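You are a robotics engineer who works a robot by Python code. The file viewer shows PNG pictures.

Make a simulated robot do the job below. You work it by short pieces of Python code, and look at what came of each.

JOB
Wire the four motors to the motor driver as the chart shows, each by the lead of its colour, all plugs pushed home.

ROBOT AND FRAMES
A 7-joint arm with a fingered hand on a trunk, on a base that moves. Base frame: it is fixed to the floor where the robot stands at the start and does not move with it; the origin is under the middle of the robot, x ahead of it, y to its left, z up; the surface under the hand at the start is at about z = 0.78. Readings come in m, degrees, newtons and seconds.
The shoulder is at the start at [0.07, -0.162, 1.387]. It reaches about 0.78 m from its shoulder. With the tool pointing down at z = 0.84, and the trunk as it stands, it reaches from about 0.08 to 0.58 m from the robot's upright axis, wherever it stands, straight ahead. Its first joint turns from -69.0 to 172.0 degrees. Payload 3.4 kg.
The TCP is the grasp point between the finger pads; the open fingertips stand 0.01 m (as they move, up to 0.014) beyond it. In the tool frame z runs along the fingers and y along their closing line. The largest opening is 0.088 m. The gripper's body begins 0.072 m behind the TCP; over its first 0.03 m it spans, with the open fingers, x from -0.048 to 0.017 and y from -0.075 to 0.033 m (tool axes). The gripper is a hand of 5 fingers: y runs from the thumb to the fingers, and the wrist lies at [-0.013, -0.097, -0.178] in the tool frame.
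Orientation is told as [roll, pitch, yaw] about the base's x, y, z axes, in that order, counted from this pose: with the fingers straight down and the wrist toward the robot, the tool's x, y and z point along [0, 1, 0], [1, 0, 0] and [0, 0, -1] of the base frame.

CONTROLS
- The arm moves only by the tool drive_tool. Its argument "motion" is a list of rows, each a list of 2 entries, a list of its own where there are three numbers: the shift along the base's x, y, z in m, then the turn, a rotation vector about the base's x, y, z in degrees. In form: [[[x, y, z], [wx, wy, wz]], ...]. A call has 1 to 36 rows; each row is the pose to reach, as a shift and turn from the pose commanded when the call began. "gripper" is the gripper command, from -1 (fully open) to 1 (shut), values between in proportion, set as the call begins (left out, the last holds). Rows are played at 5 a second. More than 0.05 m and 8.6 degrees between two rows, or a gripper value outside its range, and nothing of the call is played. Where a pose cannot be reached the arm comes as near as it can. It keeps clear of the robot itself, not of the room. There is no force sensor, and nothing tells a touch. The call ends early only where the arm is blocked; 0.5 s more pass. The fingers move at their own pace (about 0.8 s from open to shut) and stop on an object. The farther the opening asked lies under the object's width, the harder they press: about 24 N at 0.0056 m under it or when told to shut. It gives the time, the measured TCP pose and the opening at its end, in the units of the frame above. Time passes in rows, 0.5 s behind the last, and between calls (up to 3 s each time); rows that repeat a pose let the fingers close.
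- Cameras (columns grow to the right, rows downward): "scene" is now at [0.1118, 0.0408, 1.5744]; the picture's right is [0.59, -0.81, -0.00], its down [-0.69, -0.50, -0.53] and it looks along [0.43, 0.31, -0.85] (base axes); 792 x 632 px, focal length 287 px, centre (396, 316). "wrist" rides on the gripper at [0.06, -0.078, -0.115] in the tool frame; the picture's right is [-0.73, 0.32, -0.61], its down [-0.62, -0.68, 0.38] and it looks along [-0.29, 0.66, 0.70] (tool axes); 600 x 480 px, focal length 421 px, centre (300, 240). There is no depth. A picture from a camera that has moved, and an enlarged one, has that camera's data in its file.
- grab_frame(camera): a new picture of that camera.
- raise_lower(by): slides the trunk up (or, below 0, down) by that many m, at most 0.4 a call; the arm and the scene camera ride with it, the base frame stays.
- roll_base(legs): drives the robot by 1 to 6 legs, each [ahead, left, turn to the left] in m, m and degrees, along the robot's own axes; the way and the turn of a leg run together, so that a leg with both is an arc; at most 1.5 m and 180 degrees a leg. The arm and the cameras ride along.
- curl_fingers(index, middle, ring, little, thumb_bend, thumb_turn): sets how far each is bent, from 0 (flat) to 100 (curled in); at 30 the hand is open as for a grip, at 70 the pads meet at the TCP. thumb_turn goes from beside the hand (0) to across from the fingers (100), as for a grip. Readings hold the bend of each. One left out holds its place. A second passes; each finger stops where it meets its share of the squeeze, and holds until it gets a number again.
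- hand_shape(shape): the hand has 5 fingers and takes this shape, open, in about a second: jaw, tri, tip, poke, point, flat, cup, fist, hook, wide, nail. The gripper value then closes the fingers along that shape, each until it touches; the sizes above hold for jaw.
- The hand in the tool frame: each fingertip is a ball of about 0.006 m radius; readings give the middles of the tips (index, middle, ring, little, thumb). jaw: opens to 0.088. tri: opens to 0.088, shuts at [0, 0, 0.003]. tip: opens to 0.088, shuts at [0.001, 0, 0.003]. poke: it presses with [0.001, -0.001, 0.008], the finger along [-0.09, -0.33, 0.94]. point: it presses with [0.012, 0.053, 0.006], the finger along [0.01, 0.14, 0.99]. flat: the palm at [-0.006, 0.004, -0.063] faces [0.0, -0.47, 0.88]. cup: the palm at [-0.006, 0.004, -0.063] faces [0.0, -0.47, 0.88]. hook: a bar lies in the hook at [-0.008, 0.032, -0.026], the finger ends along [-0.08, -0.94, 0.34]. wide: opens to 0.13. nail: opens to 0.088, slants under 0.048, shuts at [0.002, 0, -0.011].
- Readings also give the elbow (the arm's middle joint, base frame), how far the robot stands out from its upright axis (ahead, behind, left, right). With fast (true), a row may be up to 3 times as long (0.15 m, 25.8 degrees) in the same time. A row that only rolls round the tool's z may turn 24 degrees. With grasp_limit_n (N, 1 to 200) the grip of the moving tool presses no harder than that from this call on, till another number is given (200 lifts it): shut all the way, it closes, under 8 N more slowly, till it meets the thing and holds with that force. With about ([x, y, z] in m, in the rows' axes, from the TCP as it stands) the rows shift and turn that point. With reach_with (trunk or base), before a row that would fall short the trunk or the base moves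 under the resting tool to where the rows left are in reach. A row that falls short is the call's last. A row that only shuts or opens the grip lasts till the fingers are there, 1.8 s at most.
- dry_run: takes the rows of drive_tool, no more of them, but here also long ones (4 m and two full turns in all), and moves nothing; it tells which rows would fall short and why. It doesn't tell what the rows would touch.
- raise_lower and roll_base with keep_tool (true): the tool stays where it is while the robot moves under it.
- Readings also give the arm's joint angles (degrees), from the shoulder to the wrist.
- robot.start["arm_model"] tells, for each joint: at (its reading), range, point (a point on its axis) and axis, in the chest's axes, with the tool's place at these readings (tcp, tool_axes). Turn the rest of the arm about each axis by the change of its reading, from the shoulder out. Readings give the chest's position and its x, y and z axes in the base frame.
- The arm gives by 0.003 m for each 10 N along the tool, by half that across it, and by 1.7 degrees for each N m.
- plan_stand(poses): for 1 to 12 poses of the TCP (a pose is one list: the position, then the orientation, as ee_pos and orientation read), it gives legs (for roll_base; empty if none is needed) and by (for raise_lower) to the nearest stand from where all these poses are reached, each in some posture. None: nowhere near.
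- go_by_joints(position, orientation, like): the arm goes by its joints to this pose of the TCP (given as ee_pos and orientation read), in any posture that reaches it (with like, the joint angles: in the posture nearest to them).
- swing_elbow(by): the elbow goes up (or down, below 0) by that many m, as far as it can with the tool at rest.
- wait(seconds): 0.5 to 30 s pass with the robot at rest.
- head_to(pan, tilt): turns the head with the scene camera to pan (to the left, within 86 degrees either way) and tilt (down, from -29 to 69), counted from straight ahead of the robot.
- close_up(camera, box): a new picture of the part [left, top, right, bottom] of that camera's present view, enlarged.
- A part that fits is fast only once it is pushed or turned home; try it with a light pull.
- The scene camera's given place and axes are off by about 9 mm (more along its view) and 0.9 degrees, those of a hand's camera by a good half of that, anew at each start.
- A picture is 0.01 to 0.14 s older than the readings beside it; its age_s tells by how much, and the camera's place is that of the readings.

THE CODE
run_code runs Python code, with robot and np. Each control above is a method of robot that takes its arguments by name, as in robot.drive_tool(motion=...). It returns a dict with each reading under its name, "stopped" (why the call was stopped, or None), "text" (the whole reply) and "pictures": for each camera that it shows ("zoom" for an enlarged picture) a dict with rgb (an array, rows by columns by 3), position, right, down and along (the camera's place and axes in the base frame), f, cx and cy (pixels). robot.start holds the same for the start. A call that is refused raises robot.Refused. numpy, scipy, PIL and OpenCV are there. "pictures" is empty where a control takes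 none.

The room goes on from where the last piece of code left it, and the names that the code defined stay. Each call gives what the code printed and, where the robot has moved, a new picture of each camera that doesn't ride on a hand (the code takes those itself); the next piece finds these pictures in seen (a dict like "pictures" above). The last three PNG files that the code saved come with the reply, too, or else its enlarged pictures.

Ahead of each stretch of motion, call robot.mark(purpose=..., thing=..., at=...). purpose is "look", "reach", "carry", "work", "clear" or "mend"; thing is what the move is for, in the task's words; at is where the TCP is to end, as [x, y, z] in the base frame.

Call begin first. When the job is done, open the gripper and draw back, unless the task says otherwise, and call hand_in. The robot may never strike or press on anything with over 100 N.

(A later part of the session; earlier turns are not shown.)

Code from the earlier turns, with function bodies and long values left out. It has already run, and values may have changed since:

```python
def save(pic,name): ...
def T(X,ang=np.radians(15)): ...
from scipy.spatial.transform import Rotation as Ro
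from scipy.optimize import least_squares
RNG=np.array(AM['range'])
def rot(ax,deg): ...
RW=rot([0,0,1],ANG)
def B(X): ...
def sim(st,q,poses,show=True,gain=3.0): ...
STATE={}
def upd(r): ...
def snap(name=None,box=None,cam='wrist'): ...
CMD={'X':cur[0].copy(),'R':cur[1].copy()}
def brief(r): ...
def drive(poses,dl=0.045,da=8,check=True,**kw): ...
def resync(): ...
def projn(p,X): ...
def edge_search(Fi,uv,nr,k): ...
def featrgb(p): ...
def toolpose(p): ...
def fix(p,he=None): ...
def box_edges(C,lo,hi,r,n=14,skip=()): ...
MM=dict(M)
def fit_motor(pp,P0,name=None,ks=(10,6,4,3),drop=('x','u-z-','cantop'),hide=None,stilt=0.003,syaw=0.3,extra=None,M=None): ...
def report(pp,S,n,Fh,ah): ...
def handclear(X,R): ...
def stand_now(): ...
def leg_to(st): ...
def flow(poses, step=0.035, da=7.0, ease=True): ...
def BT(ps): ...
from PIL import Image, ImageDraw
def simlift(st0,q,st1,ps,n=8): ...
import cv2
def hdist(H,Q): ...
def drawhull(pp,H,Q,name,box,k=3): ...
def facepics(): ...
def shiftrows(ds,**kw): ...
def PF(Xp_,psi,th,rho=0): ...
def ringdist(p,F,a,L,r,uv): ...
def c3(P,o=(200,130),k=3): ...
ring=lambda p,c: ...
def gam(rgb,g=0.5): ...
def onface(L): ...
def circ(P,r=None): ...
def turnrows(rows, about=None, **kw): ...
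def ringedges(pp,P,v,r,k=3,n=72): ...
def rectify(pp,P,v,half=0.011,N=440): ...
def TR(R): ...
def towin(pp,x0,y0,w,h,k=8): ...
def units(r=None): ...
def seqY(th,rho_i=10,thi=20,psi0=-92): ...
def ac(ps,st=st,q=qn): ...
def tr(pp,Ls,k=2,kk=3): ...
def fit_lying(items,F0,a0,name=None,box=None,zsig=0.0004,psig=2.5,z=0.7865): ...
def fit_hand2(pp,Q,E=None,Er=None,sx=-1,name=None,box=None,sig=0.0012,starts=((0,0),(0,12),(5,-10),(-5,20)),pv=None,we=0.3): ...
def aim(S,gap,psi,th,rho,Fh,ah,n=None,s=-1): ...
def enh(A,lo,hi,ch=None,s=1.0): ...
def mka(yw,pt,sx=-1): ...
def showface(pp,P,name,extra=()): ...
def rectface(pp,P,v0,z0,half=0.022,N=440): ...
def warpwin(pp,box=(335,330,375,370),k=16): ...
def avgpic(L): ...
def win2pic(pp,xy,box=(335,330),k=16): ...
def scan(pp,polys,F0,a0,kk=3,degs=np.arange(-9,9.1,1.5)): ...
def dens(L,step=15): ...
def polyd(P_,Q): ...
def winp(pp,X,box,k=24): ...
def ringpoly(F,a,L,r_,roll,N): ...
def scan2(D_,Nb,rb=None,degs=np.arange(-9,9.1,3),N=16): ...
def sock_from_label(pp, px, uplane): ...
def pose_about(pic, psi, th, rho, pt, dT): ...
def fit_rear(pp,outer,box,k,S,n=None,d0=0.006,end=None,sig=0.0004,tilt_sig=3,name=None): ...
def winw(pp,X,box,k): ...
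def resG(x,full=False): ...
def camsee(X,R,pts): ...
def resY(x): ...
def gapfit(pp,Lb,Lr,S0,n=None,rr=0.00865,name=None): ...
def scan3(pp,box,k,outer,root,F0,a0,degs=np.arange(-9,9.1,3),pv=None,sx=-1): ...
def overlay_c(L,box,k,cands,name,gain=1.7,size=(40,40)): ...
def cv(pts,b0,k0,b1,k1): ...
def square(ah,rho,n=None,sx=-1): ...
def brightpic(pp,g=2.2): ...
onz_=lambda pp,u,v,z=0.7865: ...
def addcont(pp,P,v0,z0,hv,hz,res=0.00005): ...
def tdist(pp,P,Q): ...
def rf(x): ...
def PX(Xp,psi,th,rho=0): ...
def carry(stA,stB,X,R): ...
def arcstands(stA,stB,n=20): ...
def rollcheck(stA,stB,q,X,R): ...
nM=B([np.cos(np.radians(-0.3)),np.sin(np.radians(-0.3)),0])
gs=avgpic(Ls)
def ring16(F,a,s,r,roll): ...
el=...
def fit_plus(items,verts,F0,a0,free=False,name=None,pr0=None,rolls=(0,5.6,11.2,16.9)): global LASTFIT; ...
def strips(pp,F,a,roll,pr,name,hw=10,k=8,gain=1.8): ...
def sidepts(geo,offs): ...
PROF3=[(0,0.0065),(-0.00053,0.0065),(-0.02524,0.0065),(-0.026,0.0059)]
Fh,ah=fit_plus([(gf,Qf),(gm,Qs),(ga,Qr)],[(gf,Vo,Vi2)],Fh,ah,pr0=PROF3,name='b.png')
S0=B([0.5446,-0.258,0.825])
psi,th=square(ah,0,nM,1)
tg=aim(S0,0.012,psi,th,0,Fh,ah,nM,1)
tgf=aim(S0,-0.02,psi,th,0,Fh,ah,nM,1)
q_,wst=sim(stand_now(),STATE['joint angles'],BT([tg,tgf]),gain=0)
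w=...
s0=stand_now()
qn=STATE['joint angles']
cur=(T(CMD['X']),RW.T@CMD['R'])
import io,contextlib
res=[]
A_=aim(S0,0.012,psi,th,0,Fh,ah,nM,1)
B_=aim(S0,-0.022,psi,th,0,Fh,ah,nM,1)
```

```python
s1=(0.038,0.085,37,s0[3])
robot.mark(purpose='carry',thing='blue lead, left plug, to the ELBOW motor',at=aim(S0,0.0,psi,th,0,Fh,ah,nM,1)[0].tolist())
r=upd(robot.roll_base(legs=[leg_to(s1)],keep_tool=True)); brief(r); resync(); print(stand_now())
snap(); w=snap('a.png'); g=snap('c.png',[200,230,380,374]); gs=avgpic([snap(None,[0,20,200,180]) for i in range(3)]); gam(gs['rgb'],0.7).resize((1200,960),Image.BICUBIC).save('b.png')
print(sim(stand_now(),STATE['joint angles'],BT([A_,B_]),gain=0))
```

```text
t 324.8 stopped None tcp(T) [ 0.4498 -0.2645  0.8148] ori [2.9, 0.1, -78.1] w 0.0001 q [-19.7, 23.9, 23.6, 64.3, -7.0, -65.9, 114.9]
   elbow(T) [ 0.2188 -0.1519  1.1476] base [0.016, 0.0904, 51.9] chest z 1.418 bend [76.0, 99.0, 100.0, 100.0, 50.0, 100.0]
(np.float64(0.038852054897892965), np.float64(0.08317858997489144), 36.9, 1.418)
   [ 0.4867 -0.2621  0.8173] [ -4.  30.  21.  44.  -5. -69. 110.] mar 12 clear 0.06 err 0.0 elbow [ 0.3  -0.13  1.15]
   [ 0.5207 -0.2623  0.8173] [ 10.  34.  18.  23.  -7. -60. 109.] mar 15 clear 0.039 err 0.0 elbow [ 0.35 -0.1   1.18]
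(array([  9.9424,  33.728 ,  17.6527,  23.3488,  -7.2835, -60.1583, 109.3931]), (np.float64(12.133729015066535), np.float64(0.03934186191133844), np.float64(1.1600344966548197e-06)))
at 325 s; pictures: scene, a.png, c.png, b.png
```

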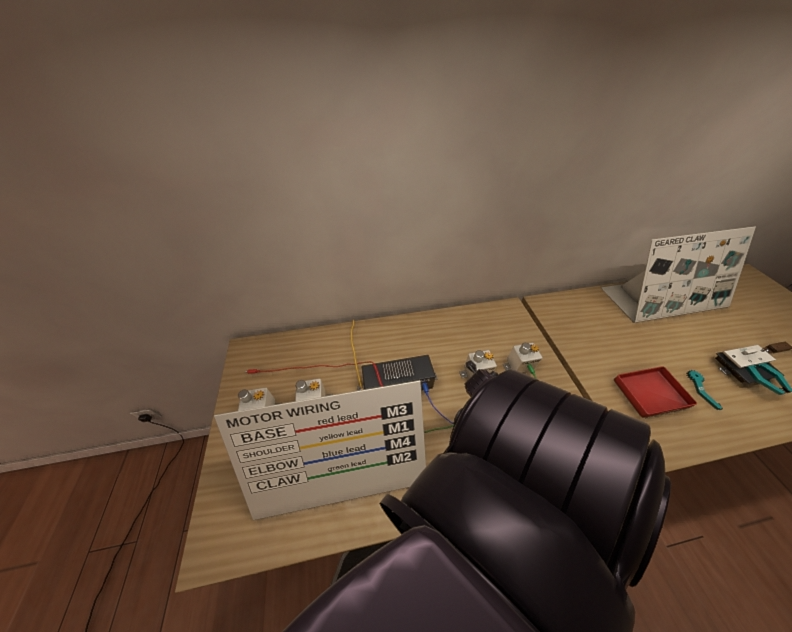

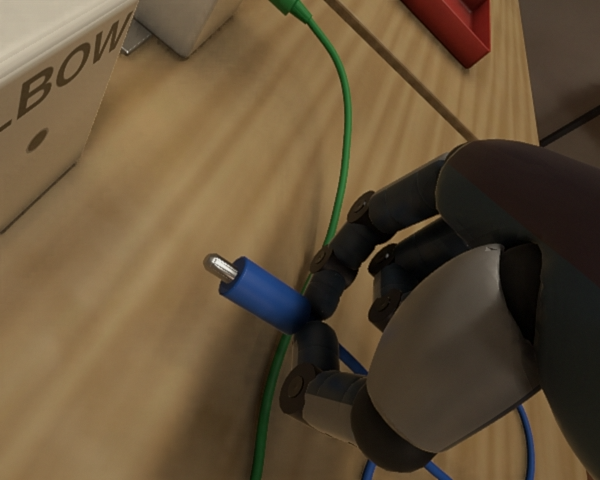

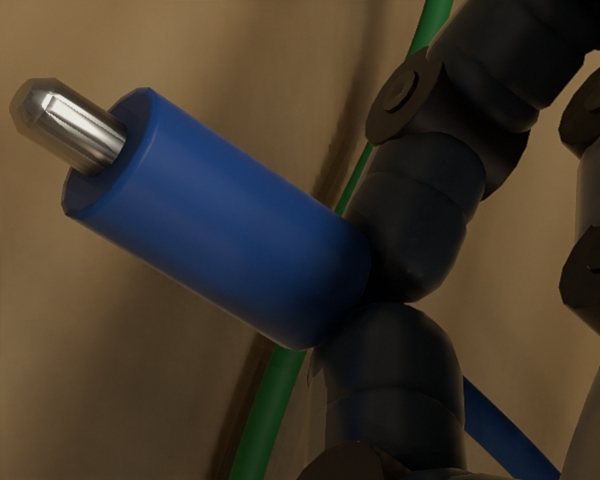

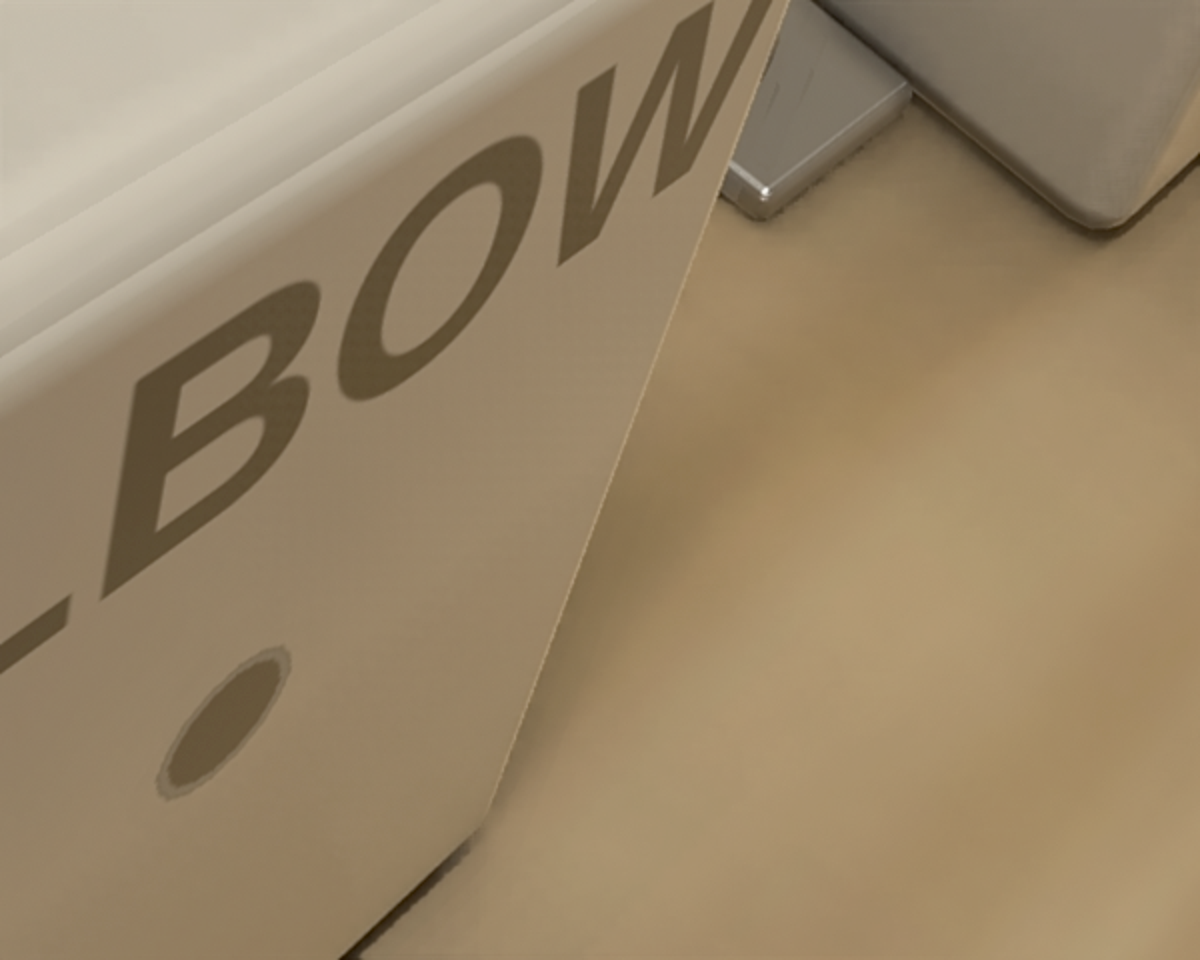

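```python
Qi=tr(gs,[[(169,779),(178,754),(203,716),(238,680),(268,660)],[(281,664),(273,689),(248,724),(214,761),(184,784)]],k=2,kk=2)
el=cv2.fitEllipse(Qi.astype(np.float32)); h_=onz_(fix(gs),el[0][0],el[0][1],0.825); print(el,h_); wE1,gsE1,elE1=w,gs,el
S0=B(h_)
tg=aim(S0,0.012,psi,th,0,Fh,ah,nM,1)
Xt,Rt=toolpose(w); dX=CMD['X']-Xt; dR=CMD['R']@Rt.T
ps=flow([(tg[0]+dX,dR@tg[1])],step=0.012,da=3); r=drive(ps)
snap(); w=snap('a.png'); g=snap('c.png',[200,230,380,374]); print(w['tips'])
```

```text
((112.16365814208984, 361.0472412109375), (23.343692779541016, 83.0820083618164), 40.86947250366211) [ 0.5447 -0.2586  0.825 ]
t 326.7 stopped None tcp(T) [ 0.4877 -0.2627  0.8187] ori [-3.4, -0.4, -83.9] w 0.0001 q [-5.7, 29.1, 22.2, 47.6, -5.2, -70.3, 110.7]
   elbow(T) [ 0.2915 -0.1279  1.1512] base [0.016, 0.0904, 51.9] chest z 1.4178 bend [76.0, 99.0, 100.0, 100.0, 50.0, 100.0]
[[ 0.005   0.0022 -0.0095]
 [-0.0063 -0.0017 -0.0476]
 [-0.0207 -0.0036 -0.053 ]
 [-0.0312 -0.005  -0.0581]
 [ 0.0015 -0.0103 -0.0104]]
at 327 s; pictures: scene, a.png, c.png
```

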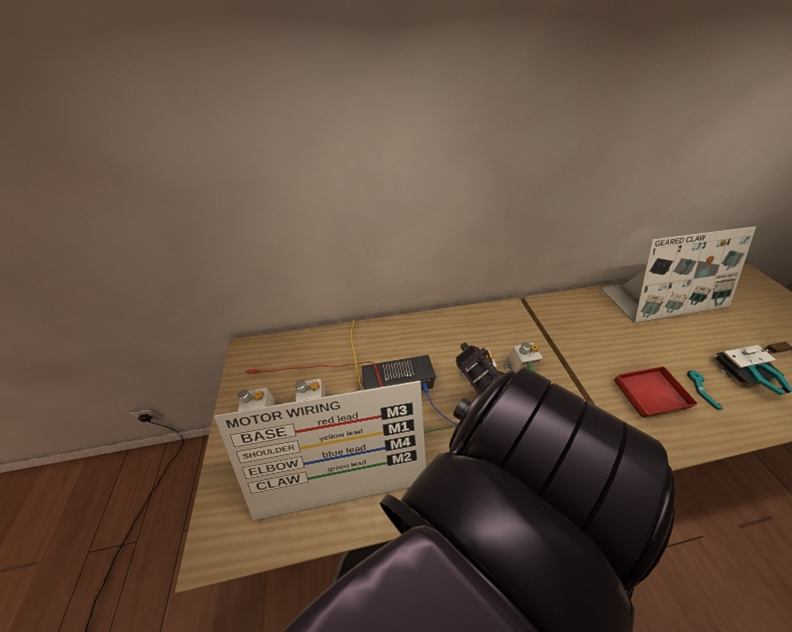

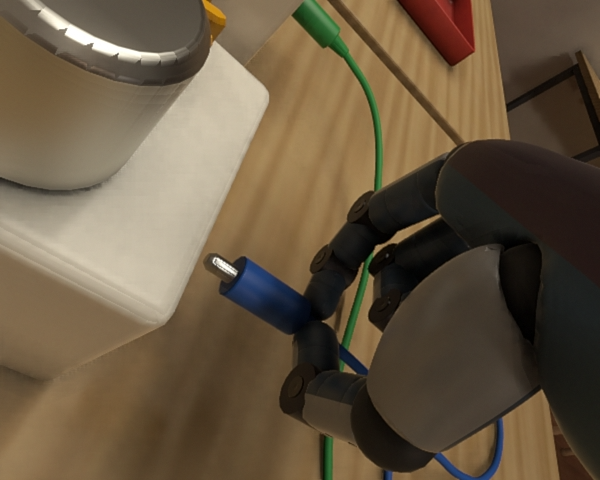

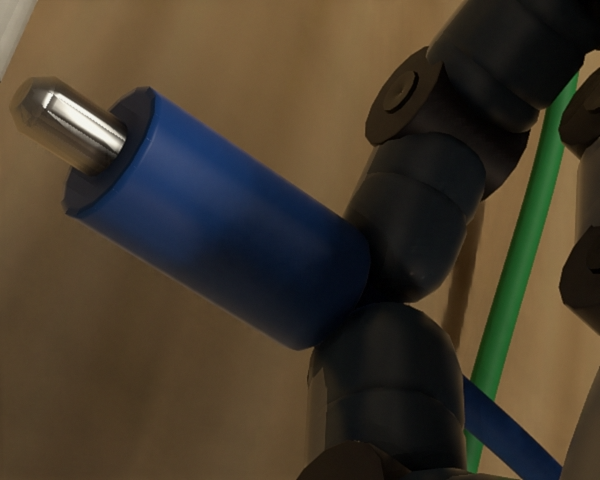

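```python
def motor_now(pp,x0,name='a.png',**kw):
    p=fix(pp); Rm=rot([0,0,1],14.7); cc=projn(p,x0[:3]+Rm@[MM['cu'],MM['cv'],0.100])[0]; cb=projn(p,x0[:3]+Rm@[MM['cu'],MM['cv'],0.085])[0]
    dist=(x0[:3]+Rm@[MM['cu'],MM['cv'],0.1]-p['position'])@p['along']; rr=0.0165*p['f']/dist
    return fit_motor(pp,[*x0[:3],14.7],name,hide=lambda lab,uv:np.isin(lab,['v-z+','u-z+','u+z+'])&((np.linalg.norm(uv-cc,axis=1)<rr)|(np.linalg.norm(uv-cb,axis=1)<rr*0.8)),**kw)
wa=avgpic([snap() for i in range(6)])
S_,n_,x_=motor_now(wa,S0-[0,0,0.045]); report(wa,S_,n_,Fh,ah); print('by readings:',end=''); report(wa,S0,nM,Fh,ah)
gf=avgpic([snap(None,[190,235,290,315]) for i in range(6)]); gam(np.clip(gf['rgb'].astype(float)*1.8,0,255).astype(np.uint8),0.6).resize((1200,960),Image.BICUBIC).save('b.png')
gm=avgpic([snap(None,[215,250,315,330]) for i in range(8)]); x,pr=LASTFIT
geo=strips(gm,Fh,ah,x[5],PROF3,'c.png',hw=15,k=10)
```

```text
socket(T) [ 0.5448 -0.2576  0.8266] yaw 14.84 tilt [0.02 0.36] med 0.37 sd mm [0.35 0.49 0.35]
pin tip vs socket mm: along -11.9 left -0.3 up -0.1 | axis yaw 0.1 pitch -0.3
by readings:pin tip vs socket mm: along -12.1 left 0.7 up 1.6 | axis yaw 0.2 pitch 0.1
at 327 s; pictures: a.png, b.png, c.png
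```

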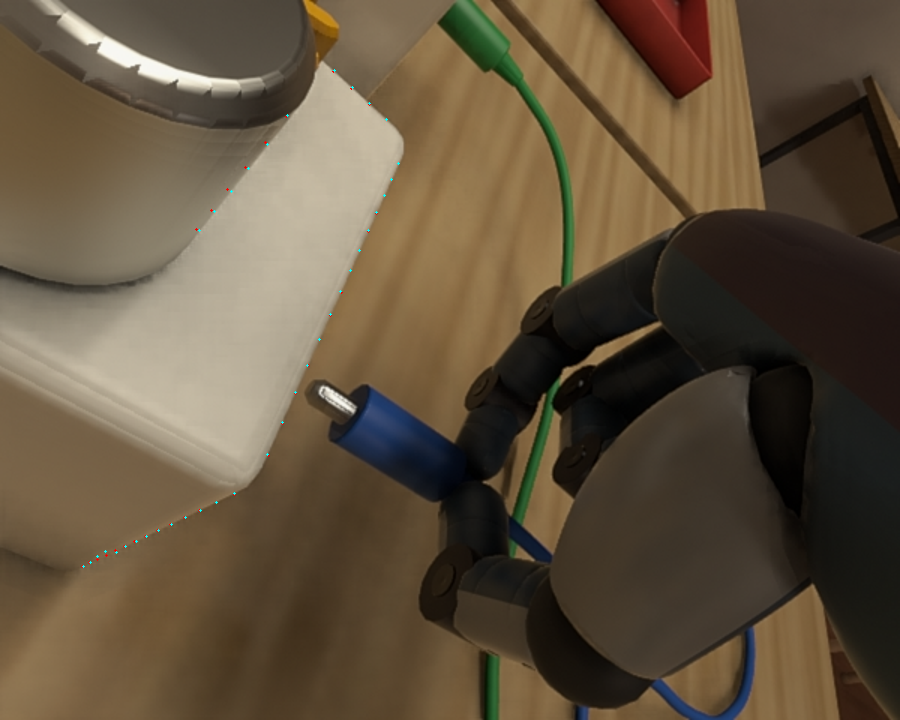

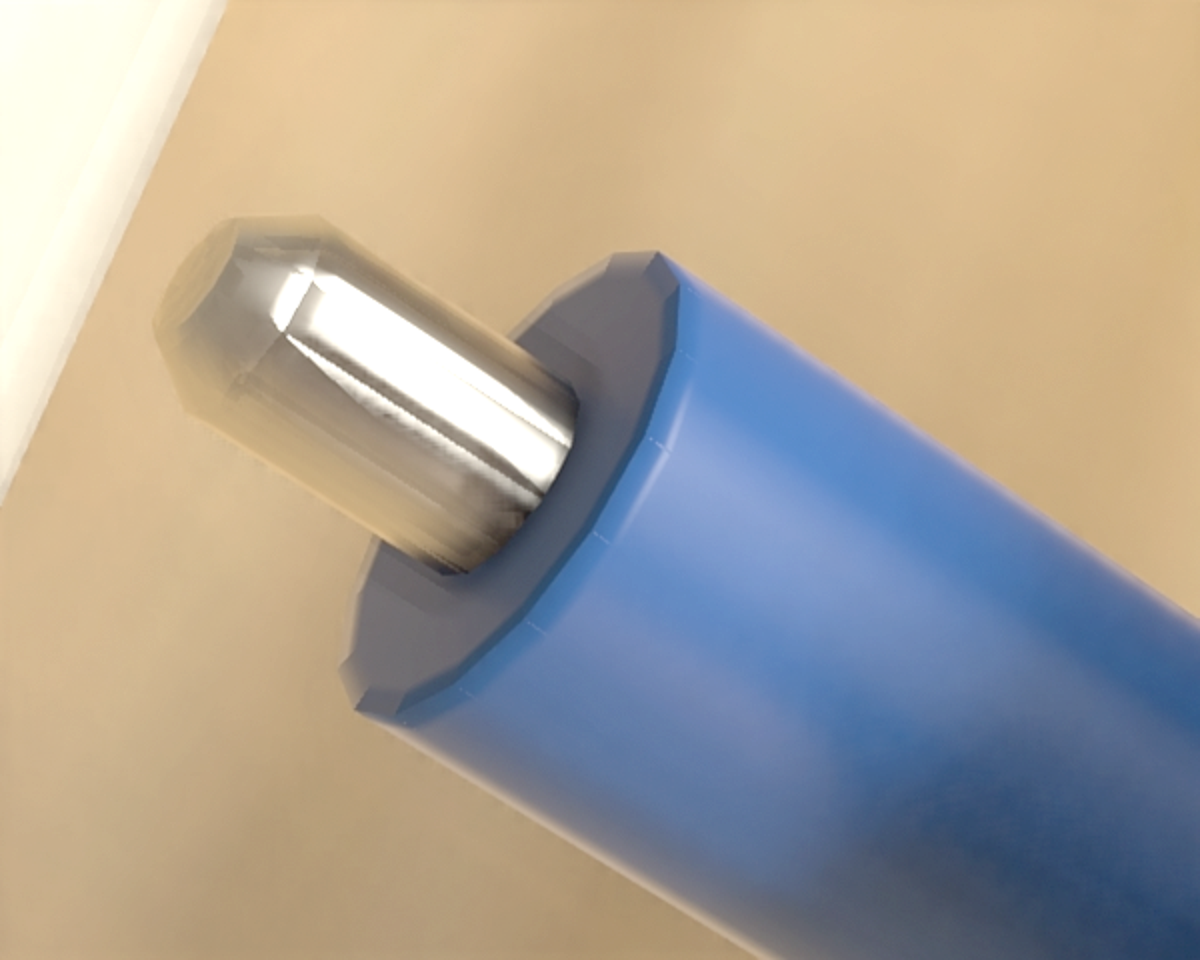

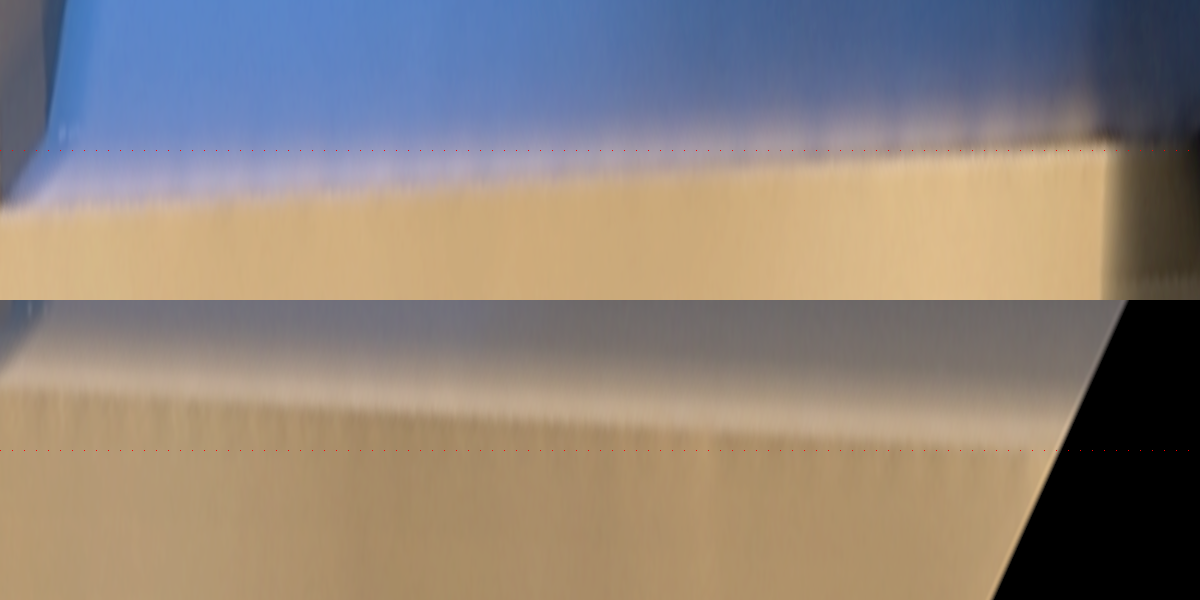

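```python
Qs=sidepts(geo,[[(30,6.1),(500,3.1),(1080,-0.8)],[(30,-6.3),(500,-3.3),(1000,-0.2)]])
Vo=np.array([(696,360),(670,451),(612,545),(546,633),(474,697)])/2
Vi2=np.array([(649,437),(592,531),(527,622),(658,251),(612,254),(339,668),(357,711)])/2
ga=avgpic([snap(None,[270,280,370,360]) for i in range(6)])
Qr=tr(ga,[[(425,205),(478,248)],[(488,270),(497,335)],[(494,360),(484,420)],[(478,440),(448,500)],[(190,655),(240,665)],[(255,664),(300,648)]],k=2,kk=4)
Fh,ah=fit_plus([(gm,Qs),(ga,Qr)],[(gf,Vo,Vi2)],Fh,ah,pr0=PROF3,name='b.png')
report(wa,S_,n_,Fh,ah)
for ks in ((10,6,4,3),(6,3,2)):
  for st_ in (0.003,0.01,0.0005):
    S2,n2,x2=motor_now(wa,S0-[0,0,0.045],name=None,ks=ks,stilt=st_); report(wa,S2,n2,Fh,ah)
```

```text
cost 7.1 F [35.3 -9.7 -9.9] yaw/pitch [-8.2 -4. ] tip [ 44.2 -11.  -10.5] pinch [ 4.7 -5.3 -7.7] []
pin tip vs socket mm: along -11.9 left -0.8 up 0.0 | axis yaw -0.6 pitch 0.2
socket(T) [ 0.5448 -0.2576  0.8266] yaw 14.84 tilt [0.02 0.36] med 0.37 sd mm [0.35 0.49 0.35]
pin tip vs socket mm: along -11.9 left -0.8 up 0.0 | axis yaw -0.6 pitch 0.2
socket(T) [ 0.5444 -0.2594  0.8259] yaw 15.17 tilt [1.17 0.52] med 0.28 sd mm [0.65 1.65 0.56]
pin tip vs socket mm: along -11.6 left 0.2 up 0.8 | axis yaw -0.9 pitch 0.4
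socket(T) [ 0.544  -0.2581  0.8253] yaw 14.76 tilt [0. 0.] med 0.11 sd mm [0.09 0.17 0.3 ]
pin tip vs socket mm: along -11.3 left -0.2 up 1.4 | axis yaw -0.5 pitch 0.6
socket(T) [ 0.5449 -0.2581  0.8277] yaw 14.7 tilt [0.03 0.09] med 0.26 sd mm [0.36 0.54 0.65]
pin tip vs socket mm: along -12.2 left -0.2 up -1.0 | axis yaw -0.4 pitch 0.5
socket(T) [ 0.545  -0.2581  0.8278] yaw 14.72 tilt [0.09 0.18] med 0.22 sd mm [0.47 1.05 0.74]
pin tip vs socket mm: along -12.2 left -0.3 up -1.2 | axis yaw -0.4 pitch 0.4
socket(T) [ 0.5447 -0.2582  0.8276] yaw 14.69 tilt [0. 0.] med 0.3 sd mm [0.12 0.28 0.5 ]
pin tip vs socket mm: along -12.1 left -0.1 up -0.9 | axis yaw -0.4 pitch 0.6
at 327 s; pictures: b.png
```

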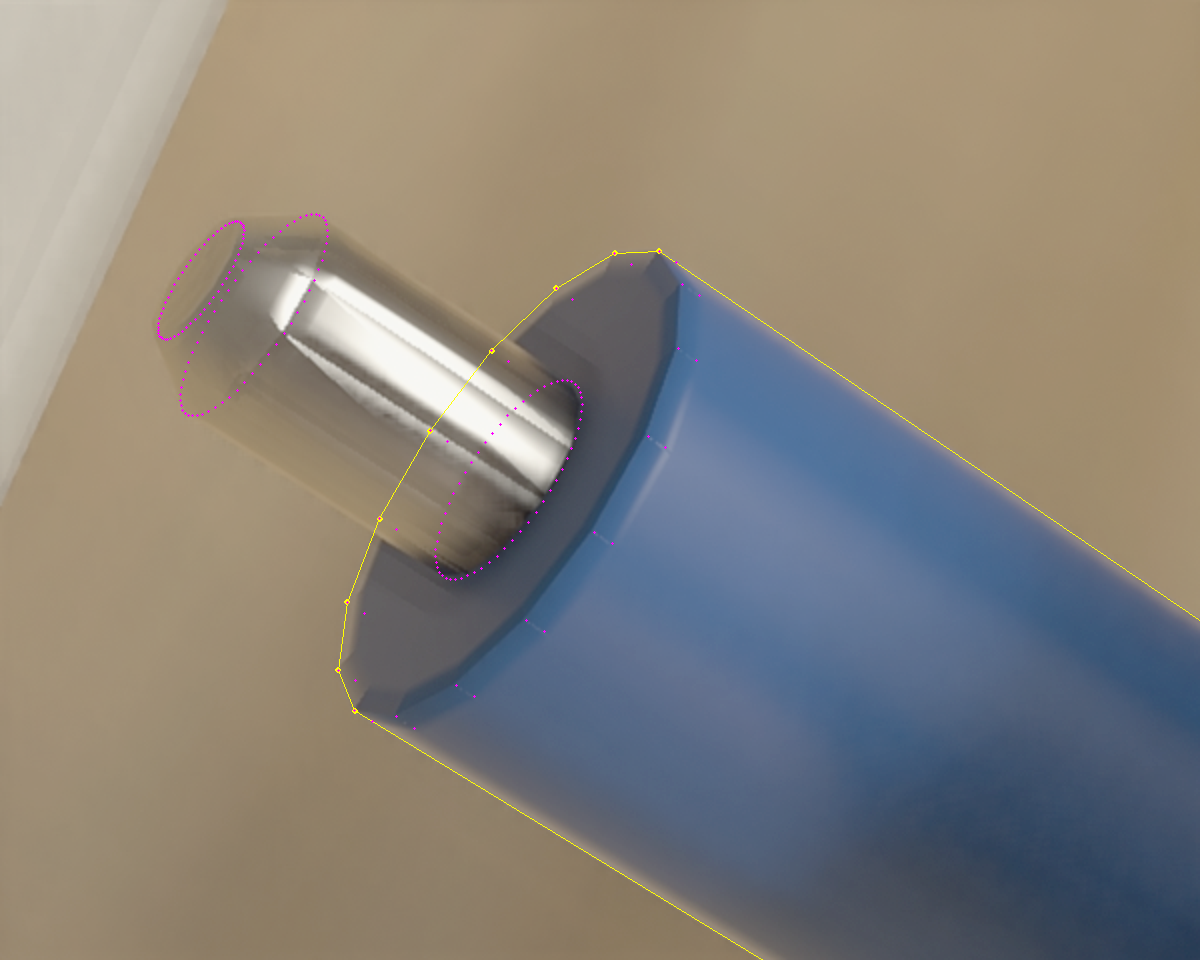

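```python
zA=avgpic([snap(None,[0,260,200,420]) for i in range(6)]); zB=avgpic([snap(None,[130,0,330,160]) for i in range(6)]); zC=avgpic([snap(None,[110,130,310,290]) for i in range(4)]); zD=avgpic([snap(None,[0,0,250,200]) for i in range(4)])
gam(np.clip(zA['rgb'].astype(float)*1.5,0,255).astype(np.uint8),0.9).resize((1200,960),Image.BICUBIC).save('a.png')
Image.fromarray(zB['rgb']).resize((1200,960),Image.BICUBIC).save('b.png'); Image.fromarray(zD['rgb']).resize((1200,960),Image.BICUBIC).save('c.png')
```

```text
at 327 s; pictures: a.png, b.png, c.png
```

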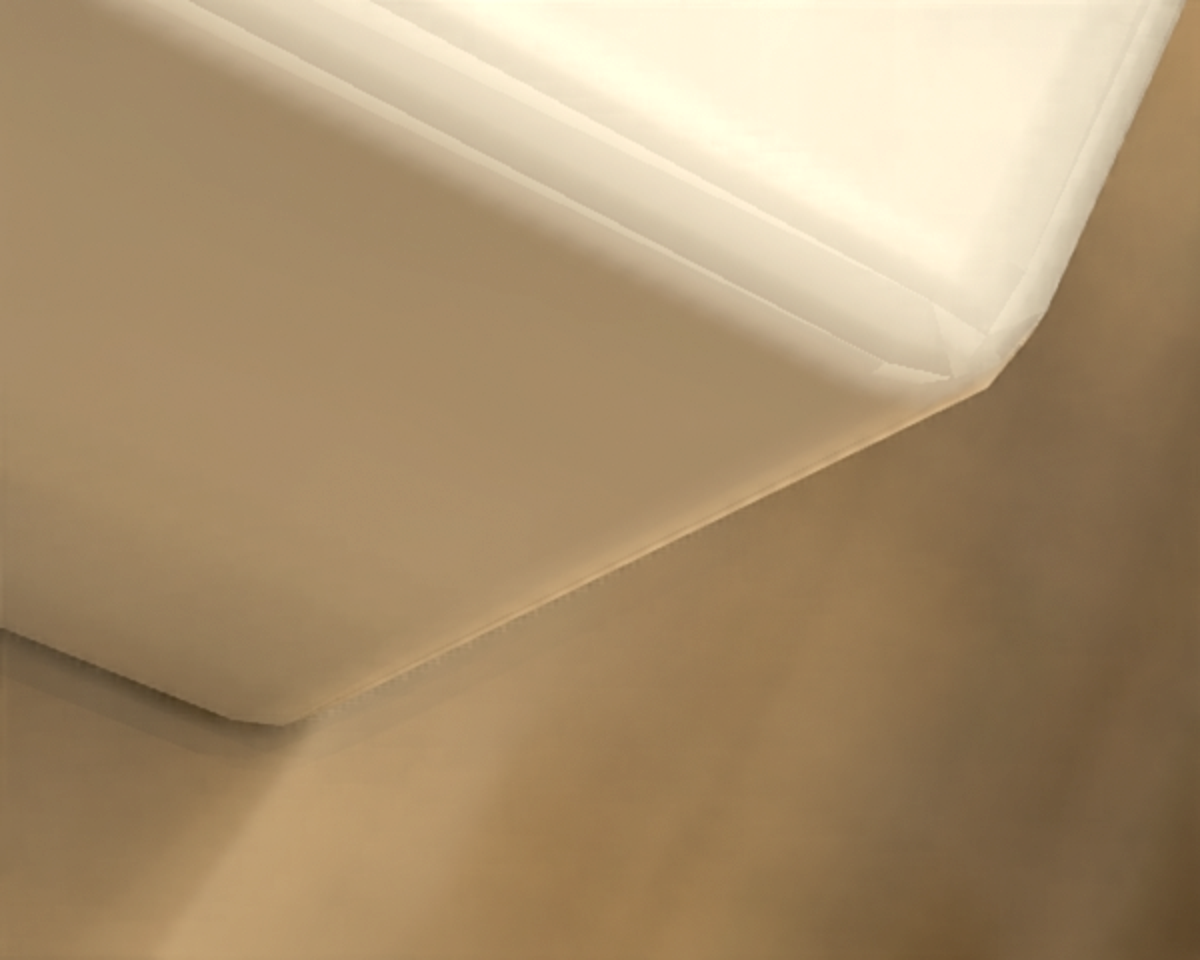

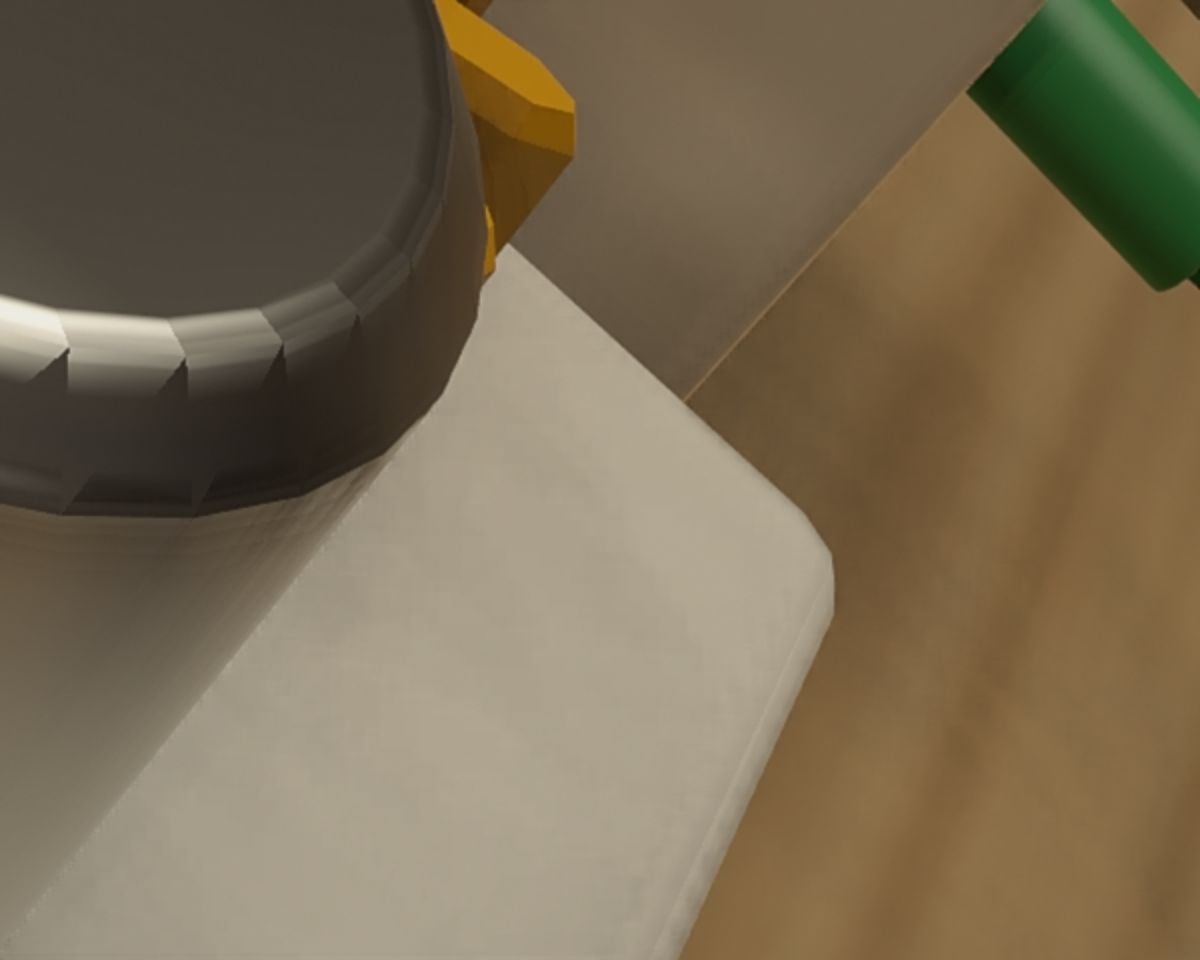

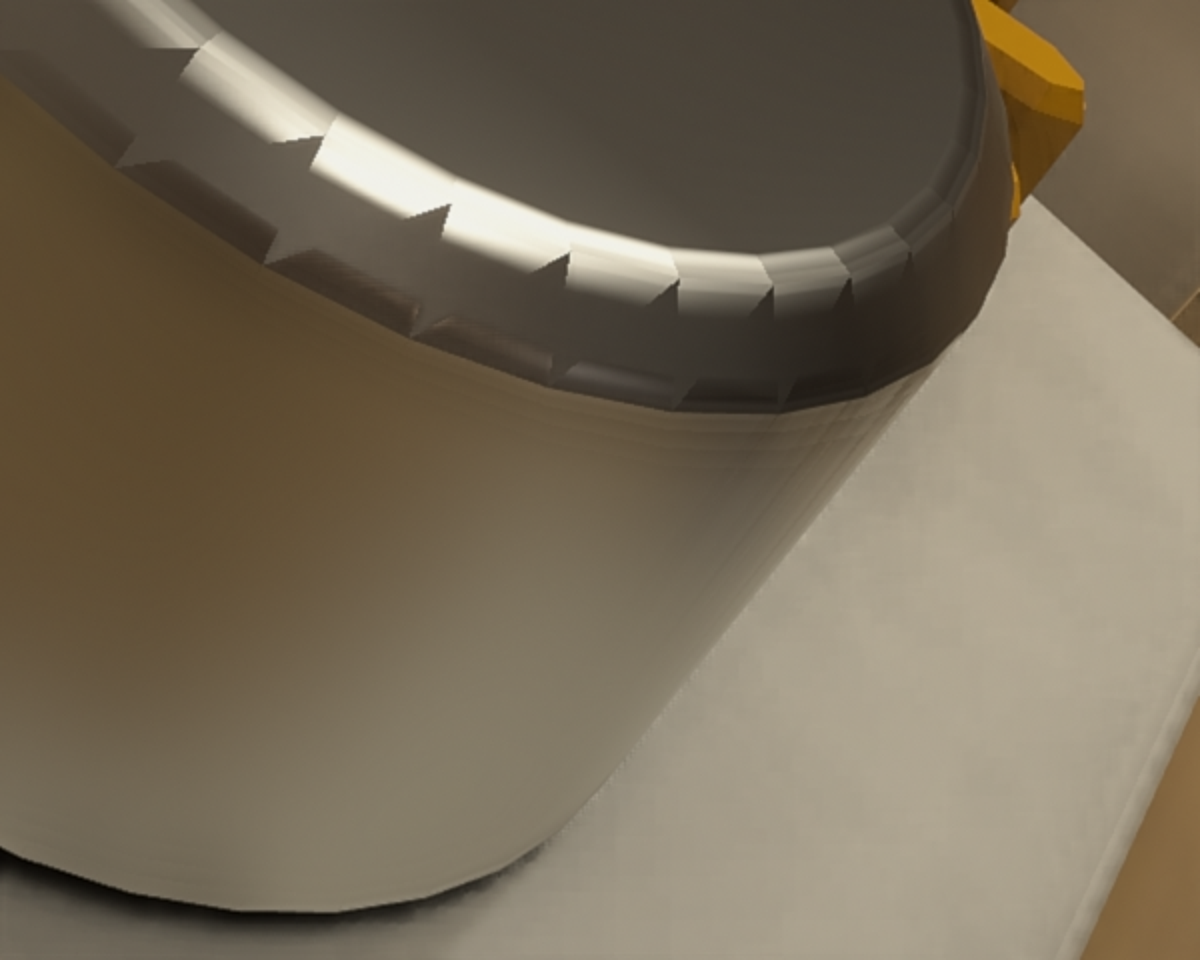

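```python
def rbox(M,r,nseg=2):
    t=np.linspace(0,np.pi/2,nseg+1); d=np.array([[np.cos(a)*np.cos(b),np.sin(a)*np.cos(b),np.sin(b)] for a in t for b in t]); V=[]
    for sx in (-1,1):
        for sy in (-1,1):
            for sz in (-1,1):
                c=np.array([M['Dp']/2+sx*(M['Dp']/2-r),sy*(M['W']/2-r),M['H']/2+sz*(M['H']/2-r)]); V.append(c+r*d*[sx,sy,sz])
    return np.vstack(V)
def fit_box(views,O0,holes=(),nseg=2,name=None,srot=0.2,spos=0.0006,sW=1e-5,r0=(0.0038,0.001),verbose=True):
    # views: list of groups, each a list of (picture, silhouette points); the last group is the present one
    ng=len(views); ps=[[fix(pp) for pp,Q in g_] for g_ in views]
    def cam(p,x,i):
        d=x[8+6*i:14+6*i]; Rt=Ro.from_rotvec(d[3:]).as_matrix(); q=dict(p); q['position']=p['position']+(d[:3] if i<ng-1 else 0)
        for k in ('right','down','along'): q[k]=Rt@p[k]
        return q
    def geo(x):
        M=dict(MM); M['W']+=x[5]; M['H']+=x[6]; Rm=rot([0,0,1],x[3]); return rbox(M,x[4],nseg)@Rm.T+x[:3],x[:3]+[0,0,M['hs']+x[7]],Rm
    def sil(p,V):
        V=V[(V-p['position'])@p['along']>0.005]; uv=projn(p,V); return uv[cv2.convexHull(uv.astype(np.float32),returnPoints=False)[:,0]]
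    def res(x):
        V,S,Rm=geo(x); o=[]
        for i,g_ in enumerate(views):
            for p,(pp,Q) in zip(ps[i],g_):
                q=cam(p,x,i); e=hdist(sil(q,V),Q)*421/p['f']/0.15; o.append(np.sign(e)*np.sqrt(np.log1p(e**2))*np.sqrt(10/len(e)))
            o+= [x[8+6*i:11+6*i]/(spos*1.4),np.degrees(x[11+6*i:14+6*i])/srot]
        for i,pp,uv in holes: o.append((projn(cam(fix(pp),x,i),S)[0]-uv)*421/pp['f']/0.15)
        return np.r_[np.concatenate(o),(x[3]-14.7)/0.3,(x[4]-r0[0])/r0[1],x[5:8]/sW]
    s=least_squares(res,[*O0,14.7,r0[0],0,0,0]+[0]*6*ng,x_scale=[1e-3]*3+[1,1e-3,1e-3,1e-3,1e-3]+([1e-3]*3+[0.005]*3)*ng); x=s.x; V,S,Rm=geo(x)
    d=x[8+6*(ng-1):]; Rt=Ro.from_rotvec(d[3:]).as_matrix(); C=ps[-1][0]['position']; S_=C+Rt.T@(S-C); n_=Rt.T@Rm[:,0]
    if verbose: print('cost %.1f'%s.cost,'socket',T(S_),'yaw %.2f r %.2f'%(x[3],x[4]*1e3),'dims',(x[5:8]*1e3).round(2),'cam turn',np.degrees(T(d[3:])).round(2),[(T(x[8+6*i:11+6*i])*1e3).round(1) for i in range(ng-1)])
    if name: drawhull(views[-1][0][0],sil(cam(ps[-1][0],x,ng-1),V),views[-1][0][1],name,[0,0,600,480],k=2)
    return S_,n_
QA=tr(zA,[[(10,632),(225,715)],[(330,706),(975,393)],[(1055,295),(1180,10)]],k=2,kk=3)
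QA2=tr(zA,[[(240,719),(280,724)],[(993,381),(1042,320)]],k=2,kk=3)
QB=tr(zB,[[(520,254),(795,505)],[(828,625),(682,950)]],k=2,kk=3); QB2=tr(zB,[[(810,520),(829,549)],[(833,560),(833,605)]],k=2,kk=3)
QC=tr(zC,[[(785,10),(385,915)]],k=2,kk=12) if False else None
Q1=tr(gsE1,[[(785,10),(492,805)],[(465,842),(345,953)]],k=2,kk=3)
for nseg in (2,3,4):
    S2,n2=fit_box([[(zA,np.vstack([QA,QA2])),(zB,np.vstack([QB,QB2]))]],x_[:3],nseg=nseg,name='a.png' if nseg==2 else None); report(wa,S2,n2,Fh,ah)
    S2,n2=fit_box([[(gsE1,Q1)],[(zA,np.vstack([QA,QA2])),(zB,np.vstack([QB,QB2]))]],x_[:3],holes=[(0,gsE1,np.array(elE1[0]))],nseg=nseg); report(wa,S2,n2,Fh,ah)
    S2,n2=fit_box([[(gsE1,Q1)],[(zA,np.vstack([QA,QA2])),(zB,np.vstack([QB,QB2]))]],x_[:3],holes=[(0,gsE1,np.array(elE1[0]))],nseg=nseg,sW=0.0005); report(wa,S2,n2,Fh,ah)
```

```text
cost 3.5 socket [ 0.5444 -0.2572  0.8273] yaw 14.65 r 4.27 dims [-0.  0. -0.] cam turn [-0.12  0.24  0.02] []
pin tip vs socket mm: along -11.7 left -1.1 up -0.6 | axis yaw -0.3 pitch 0.3
cost 7.8 socket [ 0.5444 -0.2571  0.8274] yaw 14.74 r 4.38 dims [ 0.  0. -0.] cam turn [-0.1   0.22  0.09] [array([0.6, 0.1, 0.7])]
pin tip vs socket mm: along -11.7 left -1.2 up -0.7 | axis yaw -0.4 pitch 0.4
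cost 5.9 socket [ 0.5443 -0.2572  0.8264] yaw 14.72 r 4.31 dims [ 0.04  0.33 -0.53] cam turn [-0.08  0.21  0.07] [array([0.4, 0.3, 0.3])]
pin tip vs socket mm: along -11.7 left -1.1 up 0.3 | axis yaw -0.4 pitch 0.4
cost 1.6 socket [ 0.5445 -0.2572  0.8271] yaw 14.68 r 4.11 dims [-0.  0.  0.] cam turn [-0.02  0.17  0.01] []
pin tip vs socket mm: along -11.8 left -1.1 up -0.5 | axis yaw -0.4 pitch 0.4
cost 6.2 socket [ 0.5444 -0.2571  0.8273] yaw 14.87 r 4.31 dims [ 0.  0. -0.] cam turn [0.02 0.14 0.17] [array([0.9, 0.6, 1. ])]
pin tip vs socket mm: along -11.8 left -1.2 up -0.6 | axis yaw -0.4 pitch 0.4
cost 5.6 socket [ 0.5444 -0.2572  0.8267] yaw 14.87 r 4.25 dims [-0.    0.26 -0.22] cam turn [0.04 0.12 0.17] [array([0.7, 0.8, 0.6])]
pin tip vs socket mm: along -11.8 left -1.1 up -0.1 | axis yaw -0.4 pitch 0.5
cost 1.8 socket [ 0.5445 -0.2571  0.8273] yaw 14.70 r 4.21 dims [ 0. -0. -0.] cam turn [ 0.08  0.09 -0.  ] []
pin tip vs socket mm: along -11.9 left -1.2 up -0.6 | axis yaw -0.4 pitch 0.5
cost 7.6 socket [ 0.5445 -0.257   0.8275] yaw 14.92 r 4.38 dims [ 0.  0. -0.] cam turn [0.12 0.07 0.2 ] [array([1.1, 0.9, 1.1])]
pin tip vs socket mm: along -11.9 left -1.3 up -0.8 | axis yaw -0.4 pitch 0.5
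cost 7.0 socket [ 0.5445 -0.2571  0.8269] yaw 14.92 r 4.37 dims [ 0.11  0.19 -0.21] cam turn [0.12 0.06 0.2 ] [array([0.9, 1.1, 0.7])]
pin tip vs socket mm: along -11.8 left -1.2 up -0.3 | axis yaw -0.4 pitch 0.5
at 327 s; pictures: a.png
```

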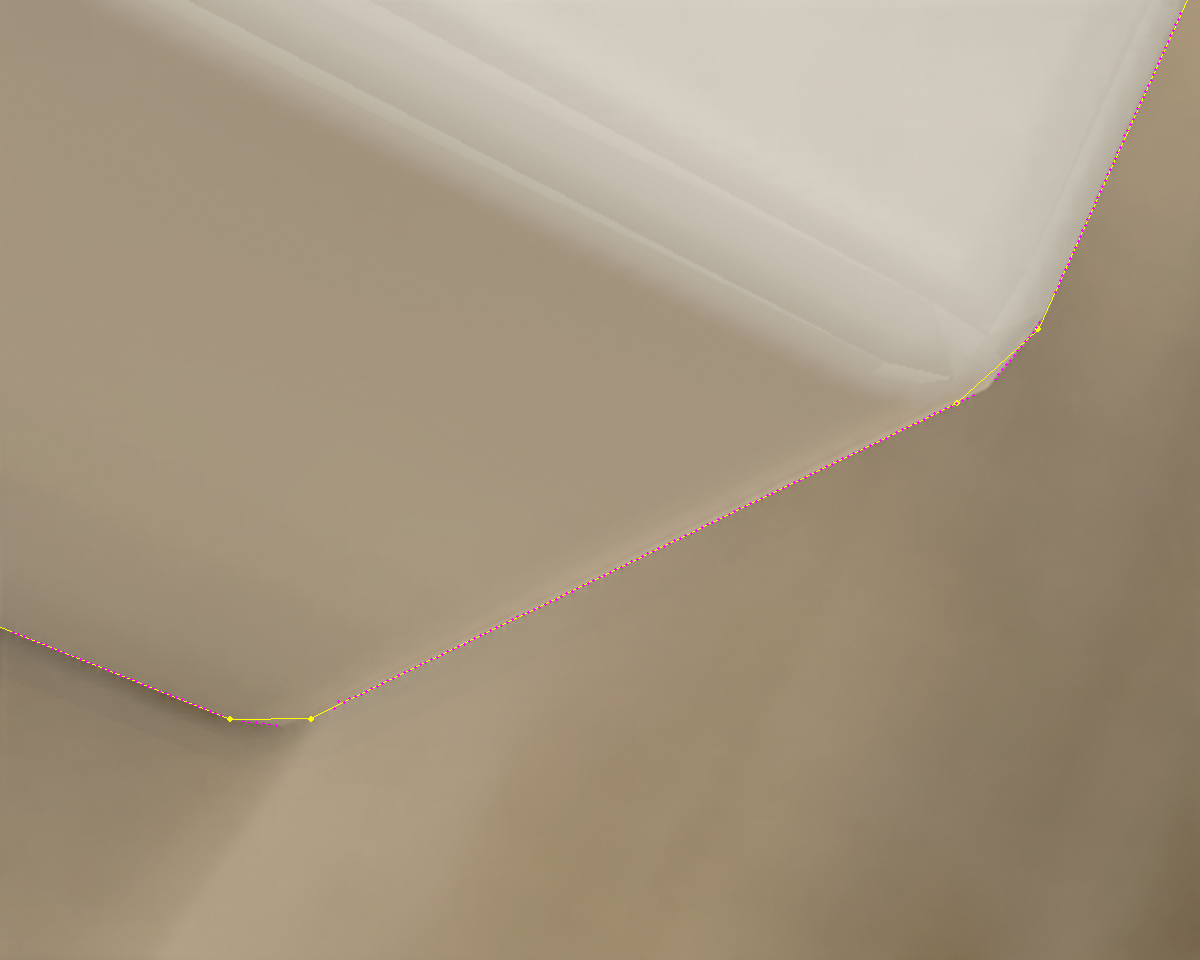

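```python
S_,n_=fit_box([[(zA,np.vstack([QA,QA2])),(zB,np.vstack([QB,QB2]))]],x_[:3],nseg=3)
def auto_box(S0_,nseg=3,r=0.0041,name='a.png',hidefn=None,kk=(14,4)):
    pics=[avgpic([snap(None,b_) for i in range(4)]) for b_ in BOXES(S0_)]
    O=S0_-[0,0,0.045]
    for k_ in kk:
        grp=[]
        for pp in pics:
            p=fix(pp); Rm=rot([0,0,1],14.7); C=Rm.T@(p['position']-O)
            if k_!=kk[0]: pass
            X,Tn,lab=box_edges(C,[0,-0.035,0],[0.06,0.035,0.078],r,n=40); X=X@Rm.T+O; Tn=Tn@Rm.T
            m=np.isin(lab,['u-v+','u-z+','v-z+','v+z-']); X,Tn,lab=X[m],Tn[m],lab[m]; Xl=(X-O)@Rm
            uv=projn(p,X); d=projn(p,X+0.0005*Tn)-uv; d/=np.linalg.norm(d,axis=1,keepdims=True); nr=np.stack([d[:,1],-d[:,0]],1)
            m=(uv[:,0]>8)&(uv[:,0]<592)&(uv[:,1]>8)&(uv[:,1]<472)&~((lab=='v-z+')&(Xl[:,0]>VZMAX))&~((lab=='v+z-')&(Xl[:,0]>0.02))
            if hidefn: m&=~hidefn(lab,Xl)
            t,gm_=edge_search(featrgb(pp),uv[m],nr[m],k_); Q=(uv[m]+t[:,None]*nr[m])[gm_>0.3]
            if len(Q): grp.append((pp,Q))
        S2,n2=fit_box([grp],O,nseg=nseg,r0=(r,0.00005),verbose=k_==kk[-1]); O=S2-[0,0,0.045]
    ims=[]
    for pp,Q in grp:
        im=Image.fromarray(pp['rgb']).copy(); d=ImageDraw.Draw(im)
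        for u,v in Q: d.ellipse([u-1,v-1,u+1,v+1],fill='magenta')
        ims.append(np.array(im))
    Image.fromarray(np.hstack(ims)).save(name); return S2,n2
VZMAX=0.022
def BOXES(S0_):
    p=fix(snap()); Rm=rot([0,0,1],14.7); O=S0_-[0,0,0.045]; a_,b_=projn(p,np.array([[0,0.035,0.078],[0,-0.035,0.078]])@Rm.T+O); out=[]
    for c_,off in ((a_,(-190,-70)),(b_,(-150,-90))):
        l=int(np.clip(c_[0]+off[0],0,375)); t=int(np.clip(c_[1]+off[1],0,300)); out.append([l,t,l+225,t+180])
    return out
S2,n2=auto_box(S_); report(wa,S2,n2,Fh,ah)
robot.mark(purpose='work',thing='blue plug into the ELBOW motor',at=aim(S_,-0.009,psi,th,0,Fh,ah,nM,1)[0].tolist())
r=shiftrows([[0.003,0.0008,0.0003],[0.006,0.0011,0.0005],[0.0083,0.0011,0.0005]])
snap(); wa=avgpic([snap() for i in range(3)]); save(wa,'b.png'); g=snap('c.png',[200,230,380,374])
S_,n_=auto_box(S_,kk=(20,8,4)); report(wa,S_,n_,Fh,ah)
```

```text
cost 1.6 socket [ 0.5445 -0.2572  0.8271] yaw 14.68 r 4.11 dims [-0.  0.  0.] cam turn [-0.02  0.17  0.01] []
cost 2.9 socket [ 0.5445 -0.2572  0.8271] yaw 14.68 r 4.10 dims [-0.  0. -0.] cam turn [-0.02  0.15  0.01] []
pin tip vs socket mm: along -11.8 left -1.1 up -0.5 | axis yaw -0.4 pitch 0.4
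t 327.6 stopped None tcp(T) [ 0.4954 -0.2603  0.8183] ori [-3.3, -0.3, -84.0] w 0.0001 q [-3.6, 29.6, 21.7, 45.1, -5.6, -69.7, 110.5]
   elbow(T) [ 0.3007 -0.1258  1.1553] base [0.016, 0.0904, 51.9] chest z 1.4178 bend [76.0, 99.0, 100.0, 100.0, 50.0, 100.0]
cost 6.4 socket [ 0.5461 -0.256   0.8282] yaw 14.84 r 4.09 dims [ 0. -0.  0.] cam turn [ 0.32 -0.11 -0.06] []
pin tip vs socket mm: along -4.7 left 0.3 up -2.4 | axis yaw -0.6 pitch 0.8
at 328 s; pictures: scene, b.png, c.png, a.png
```

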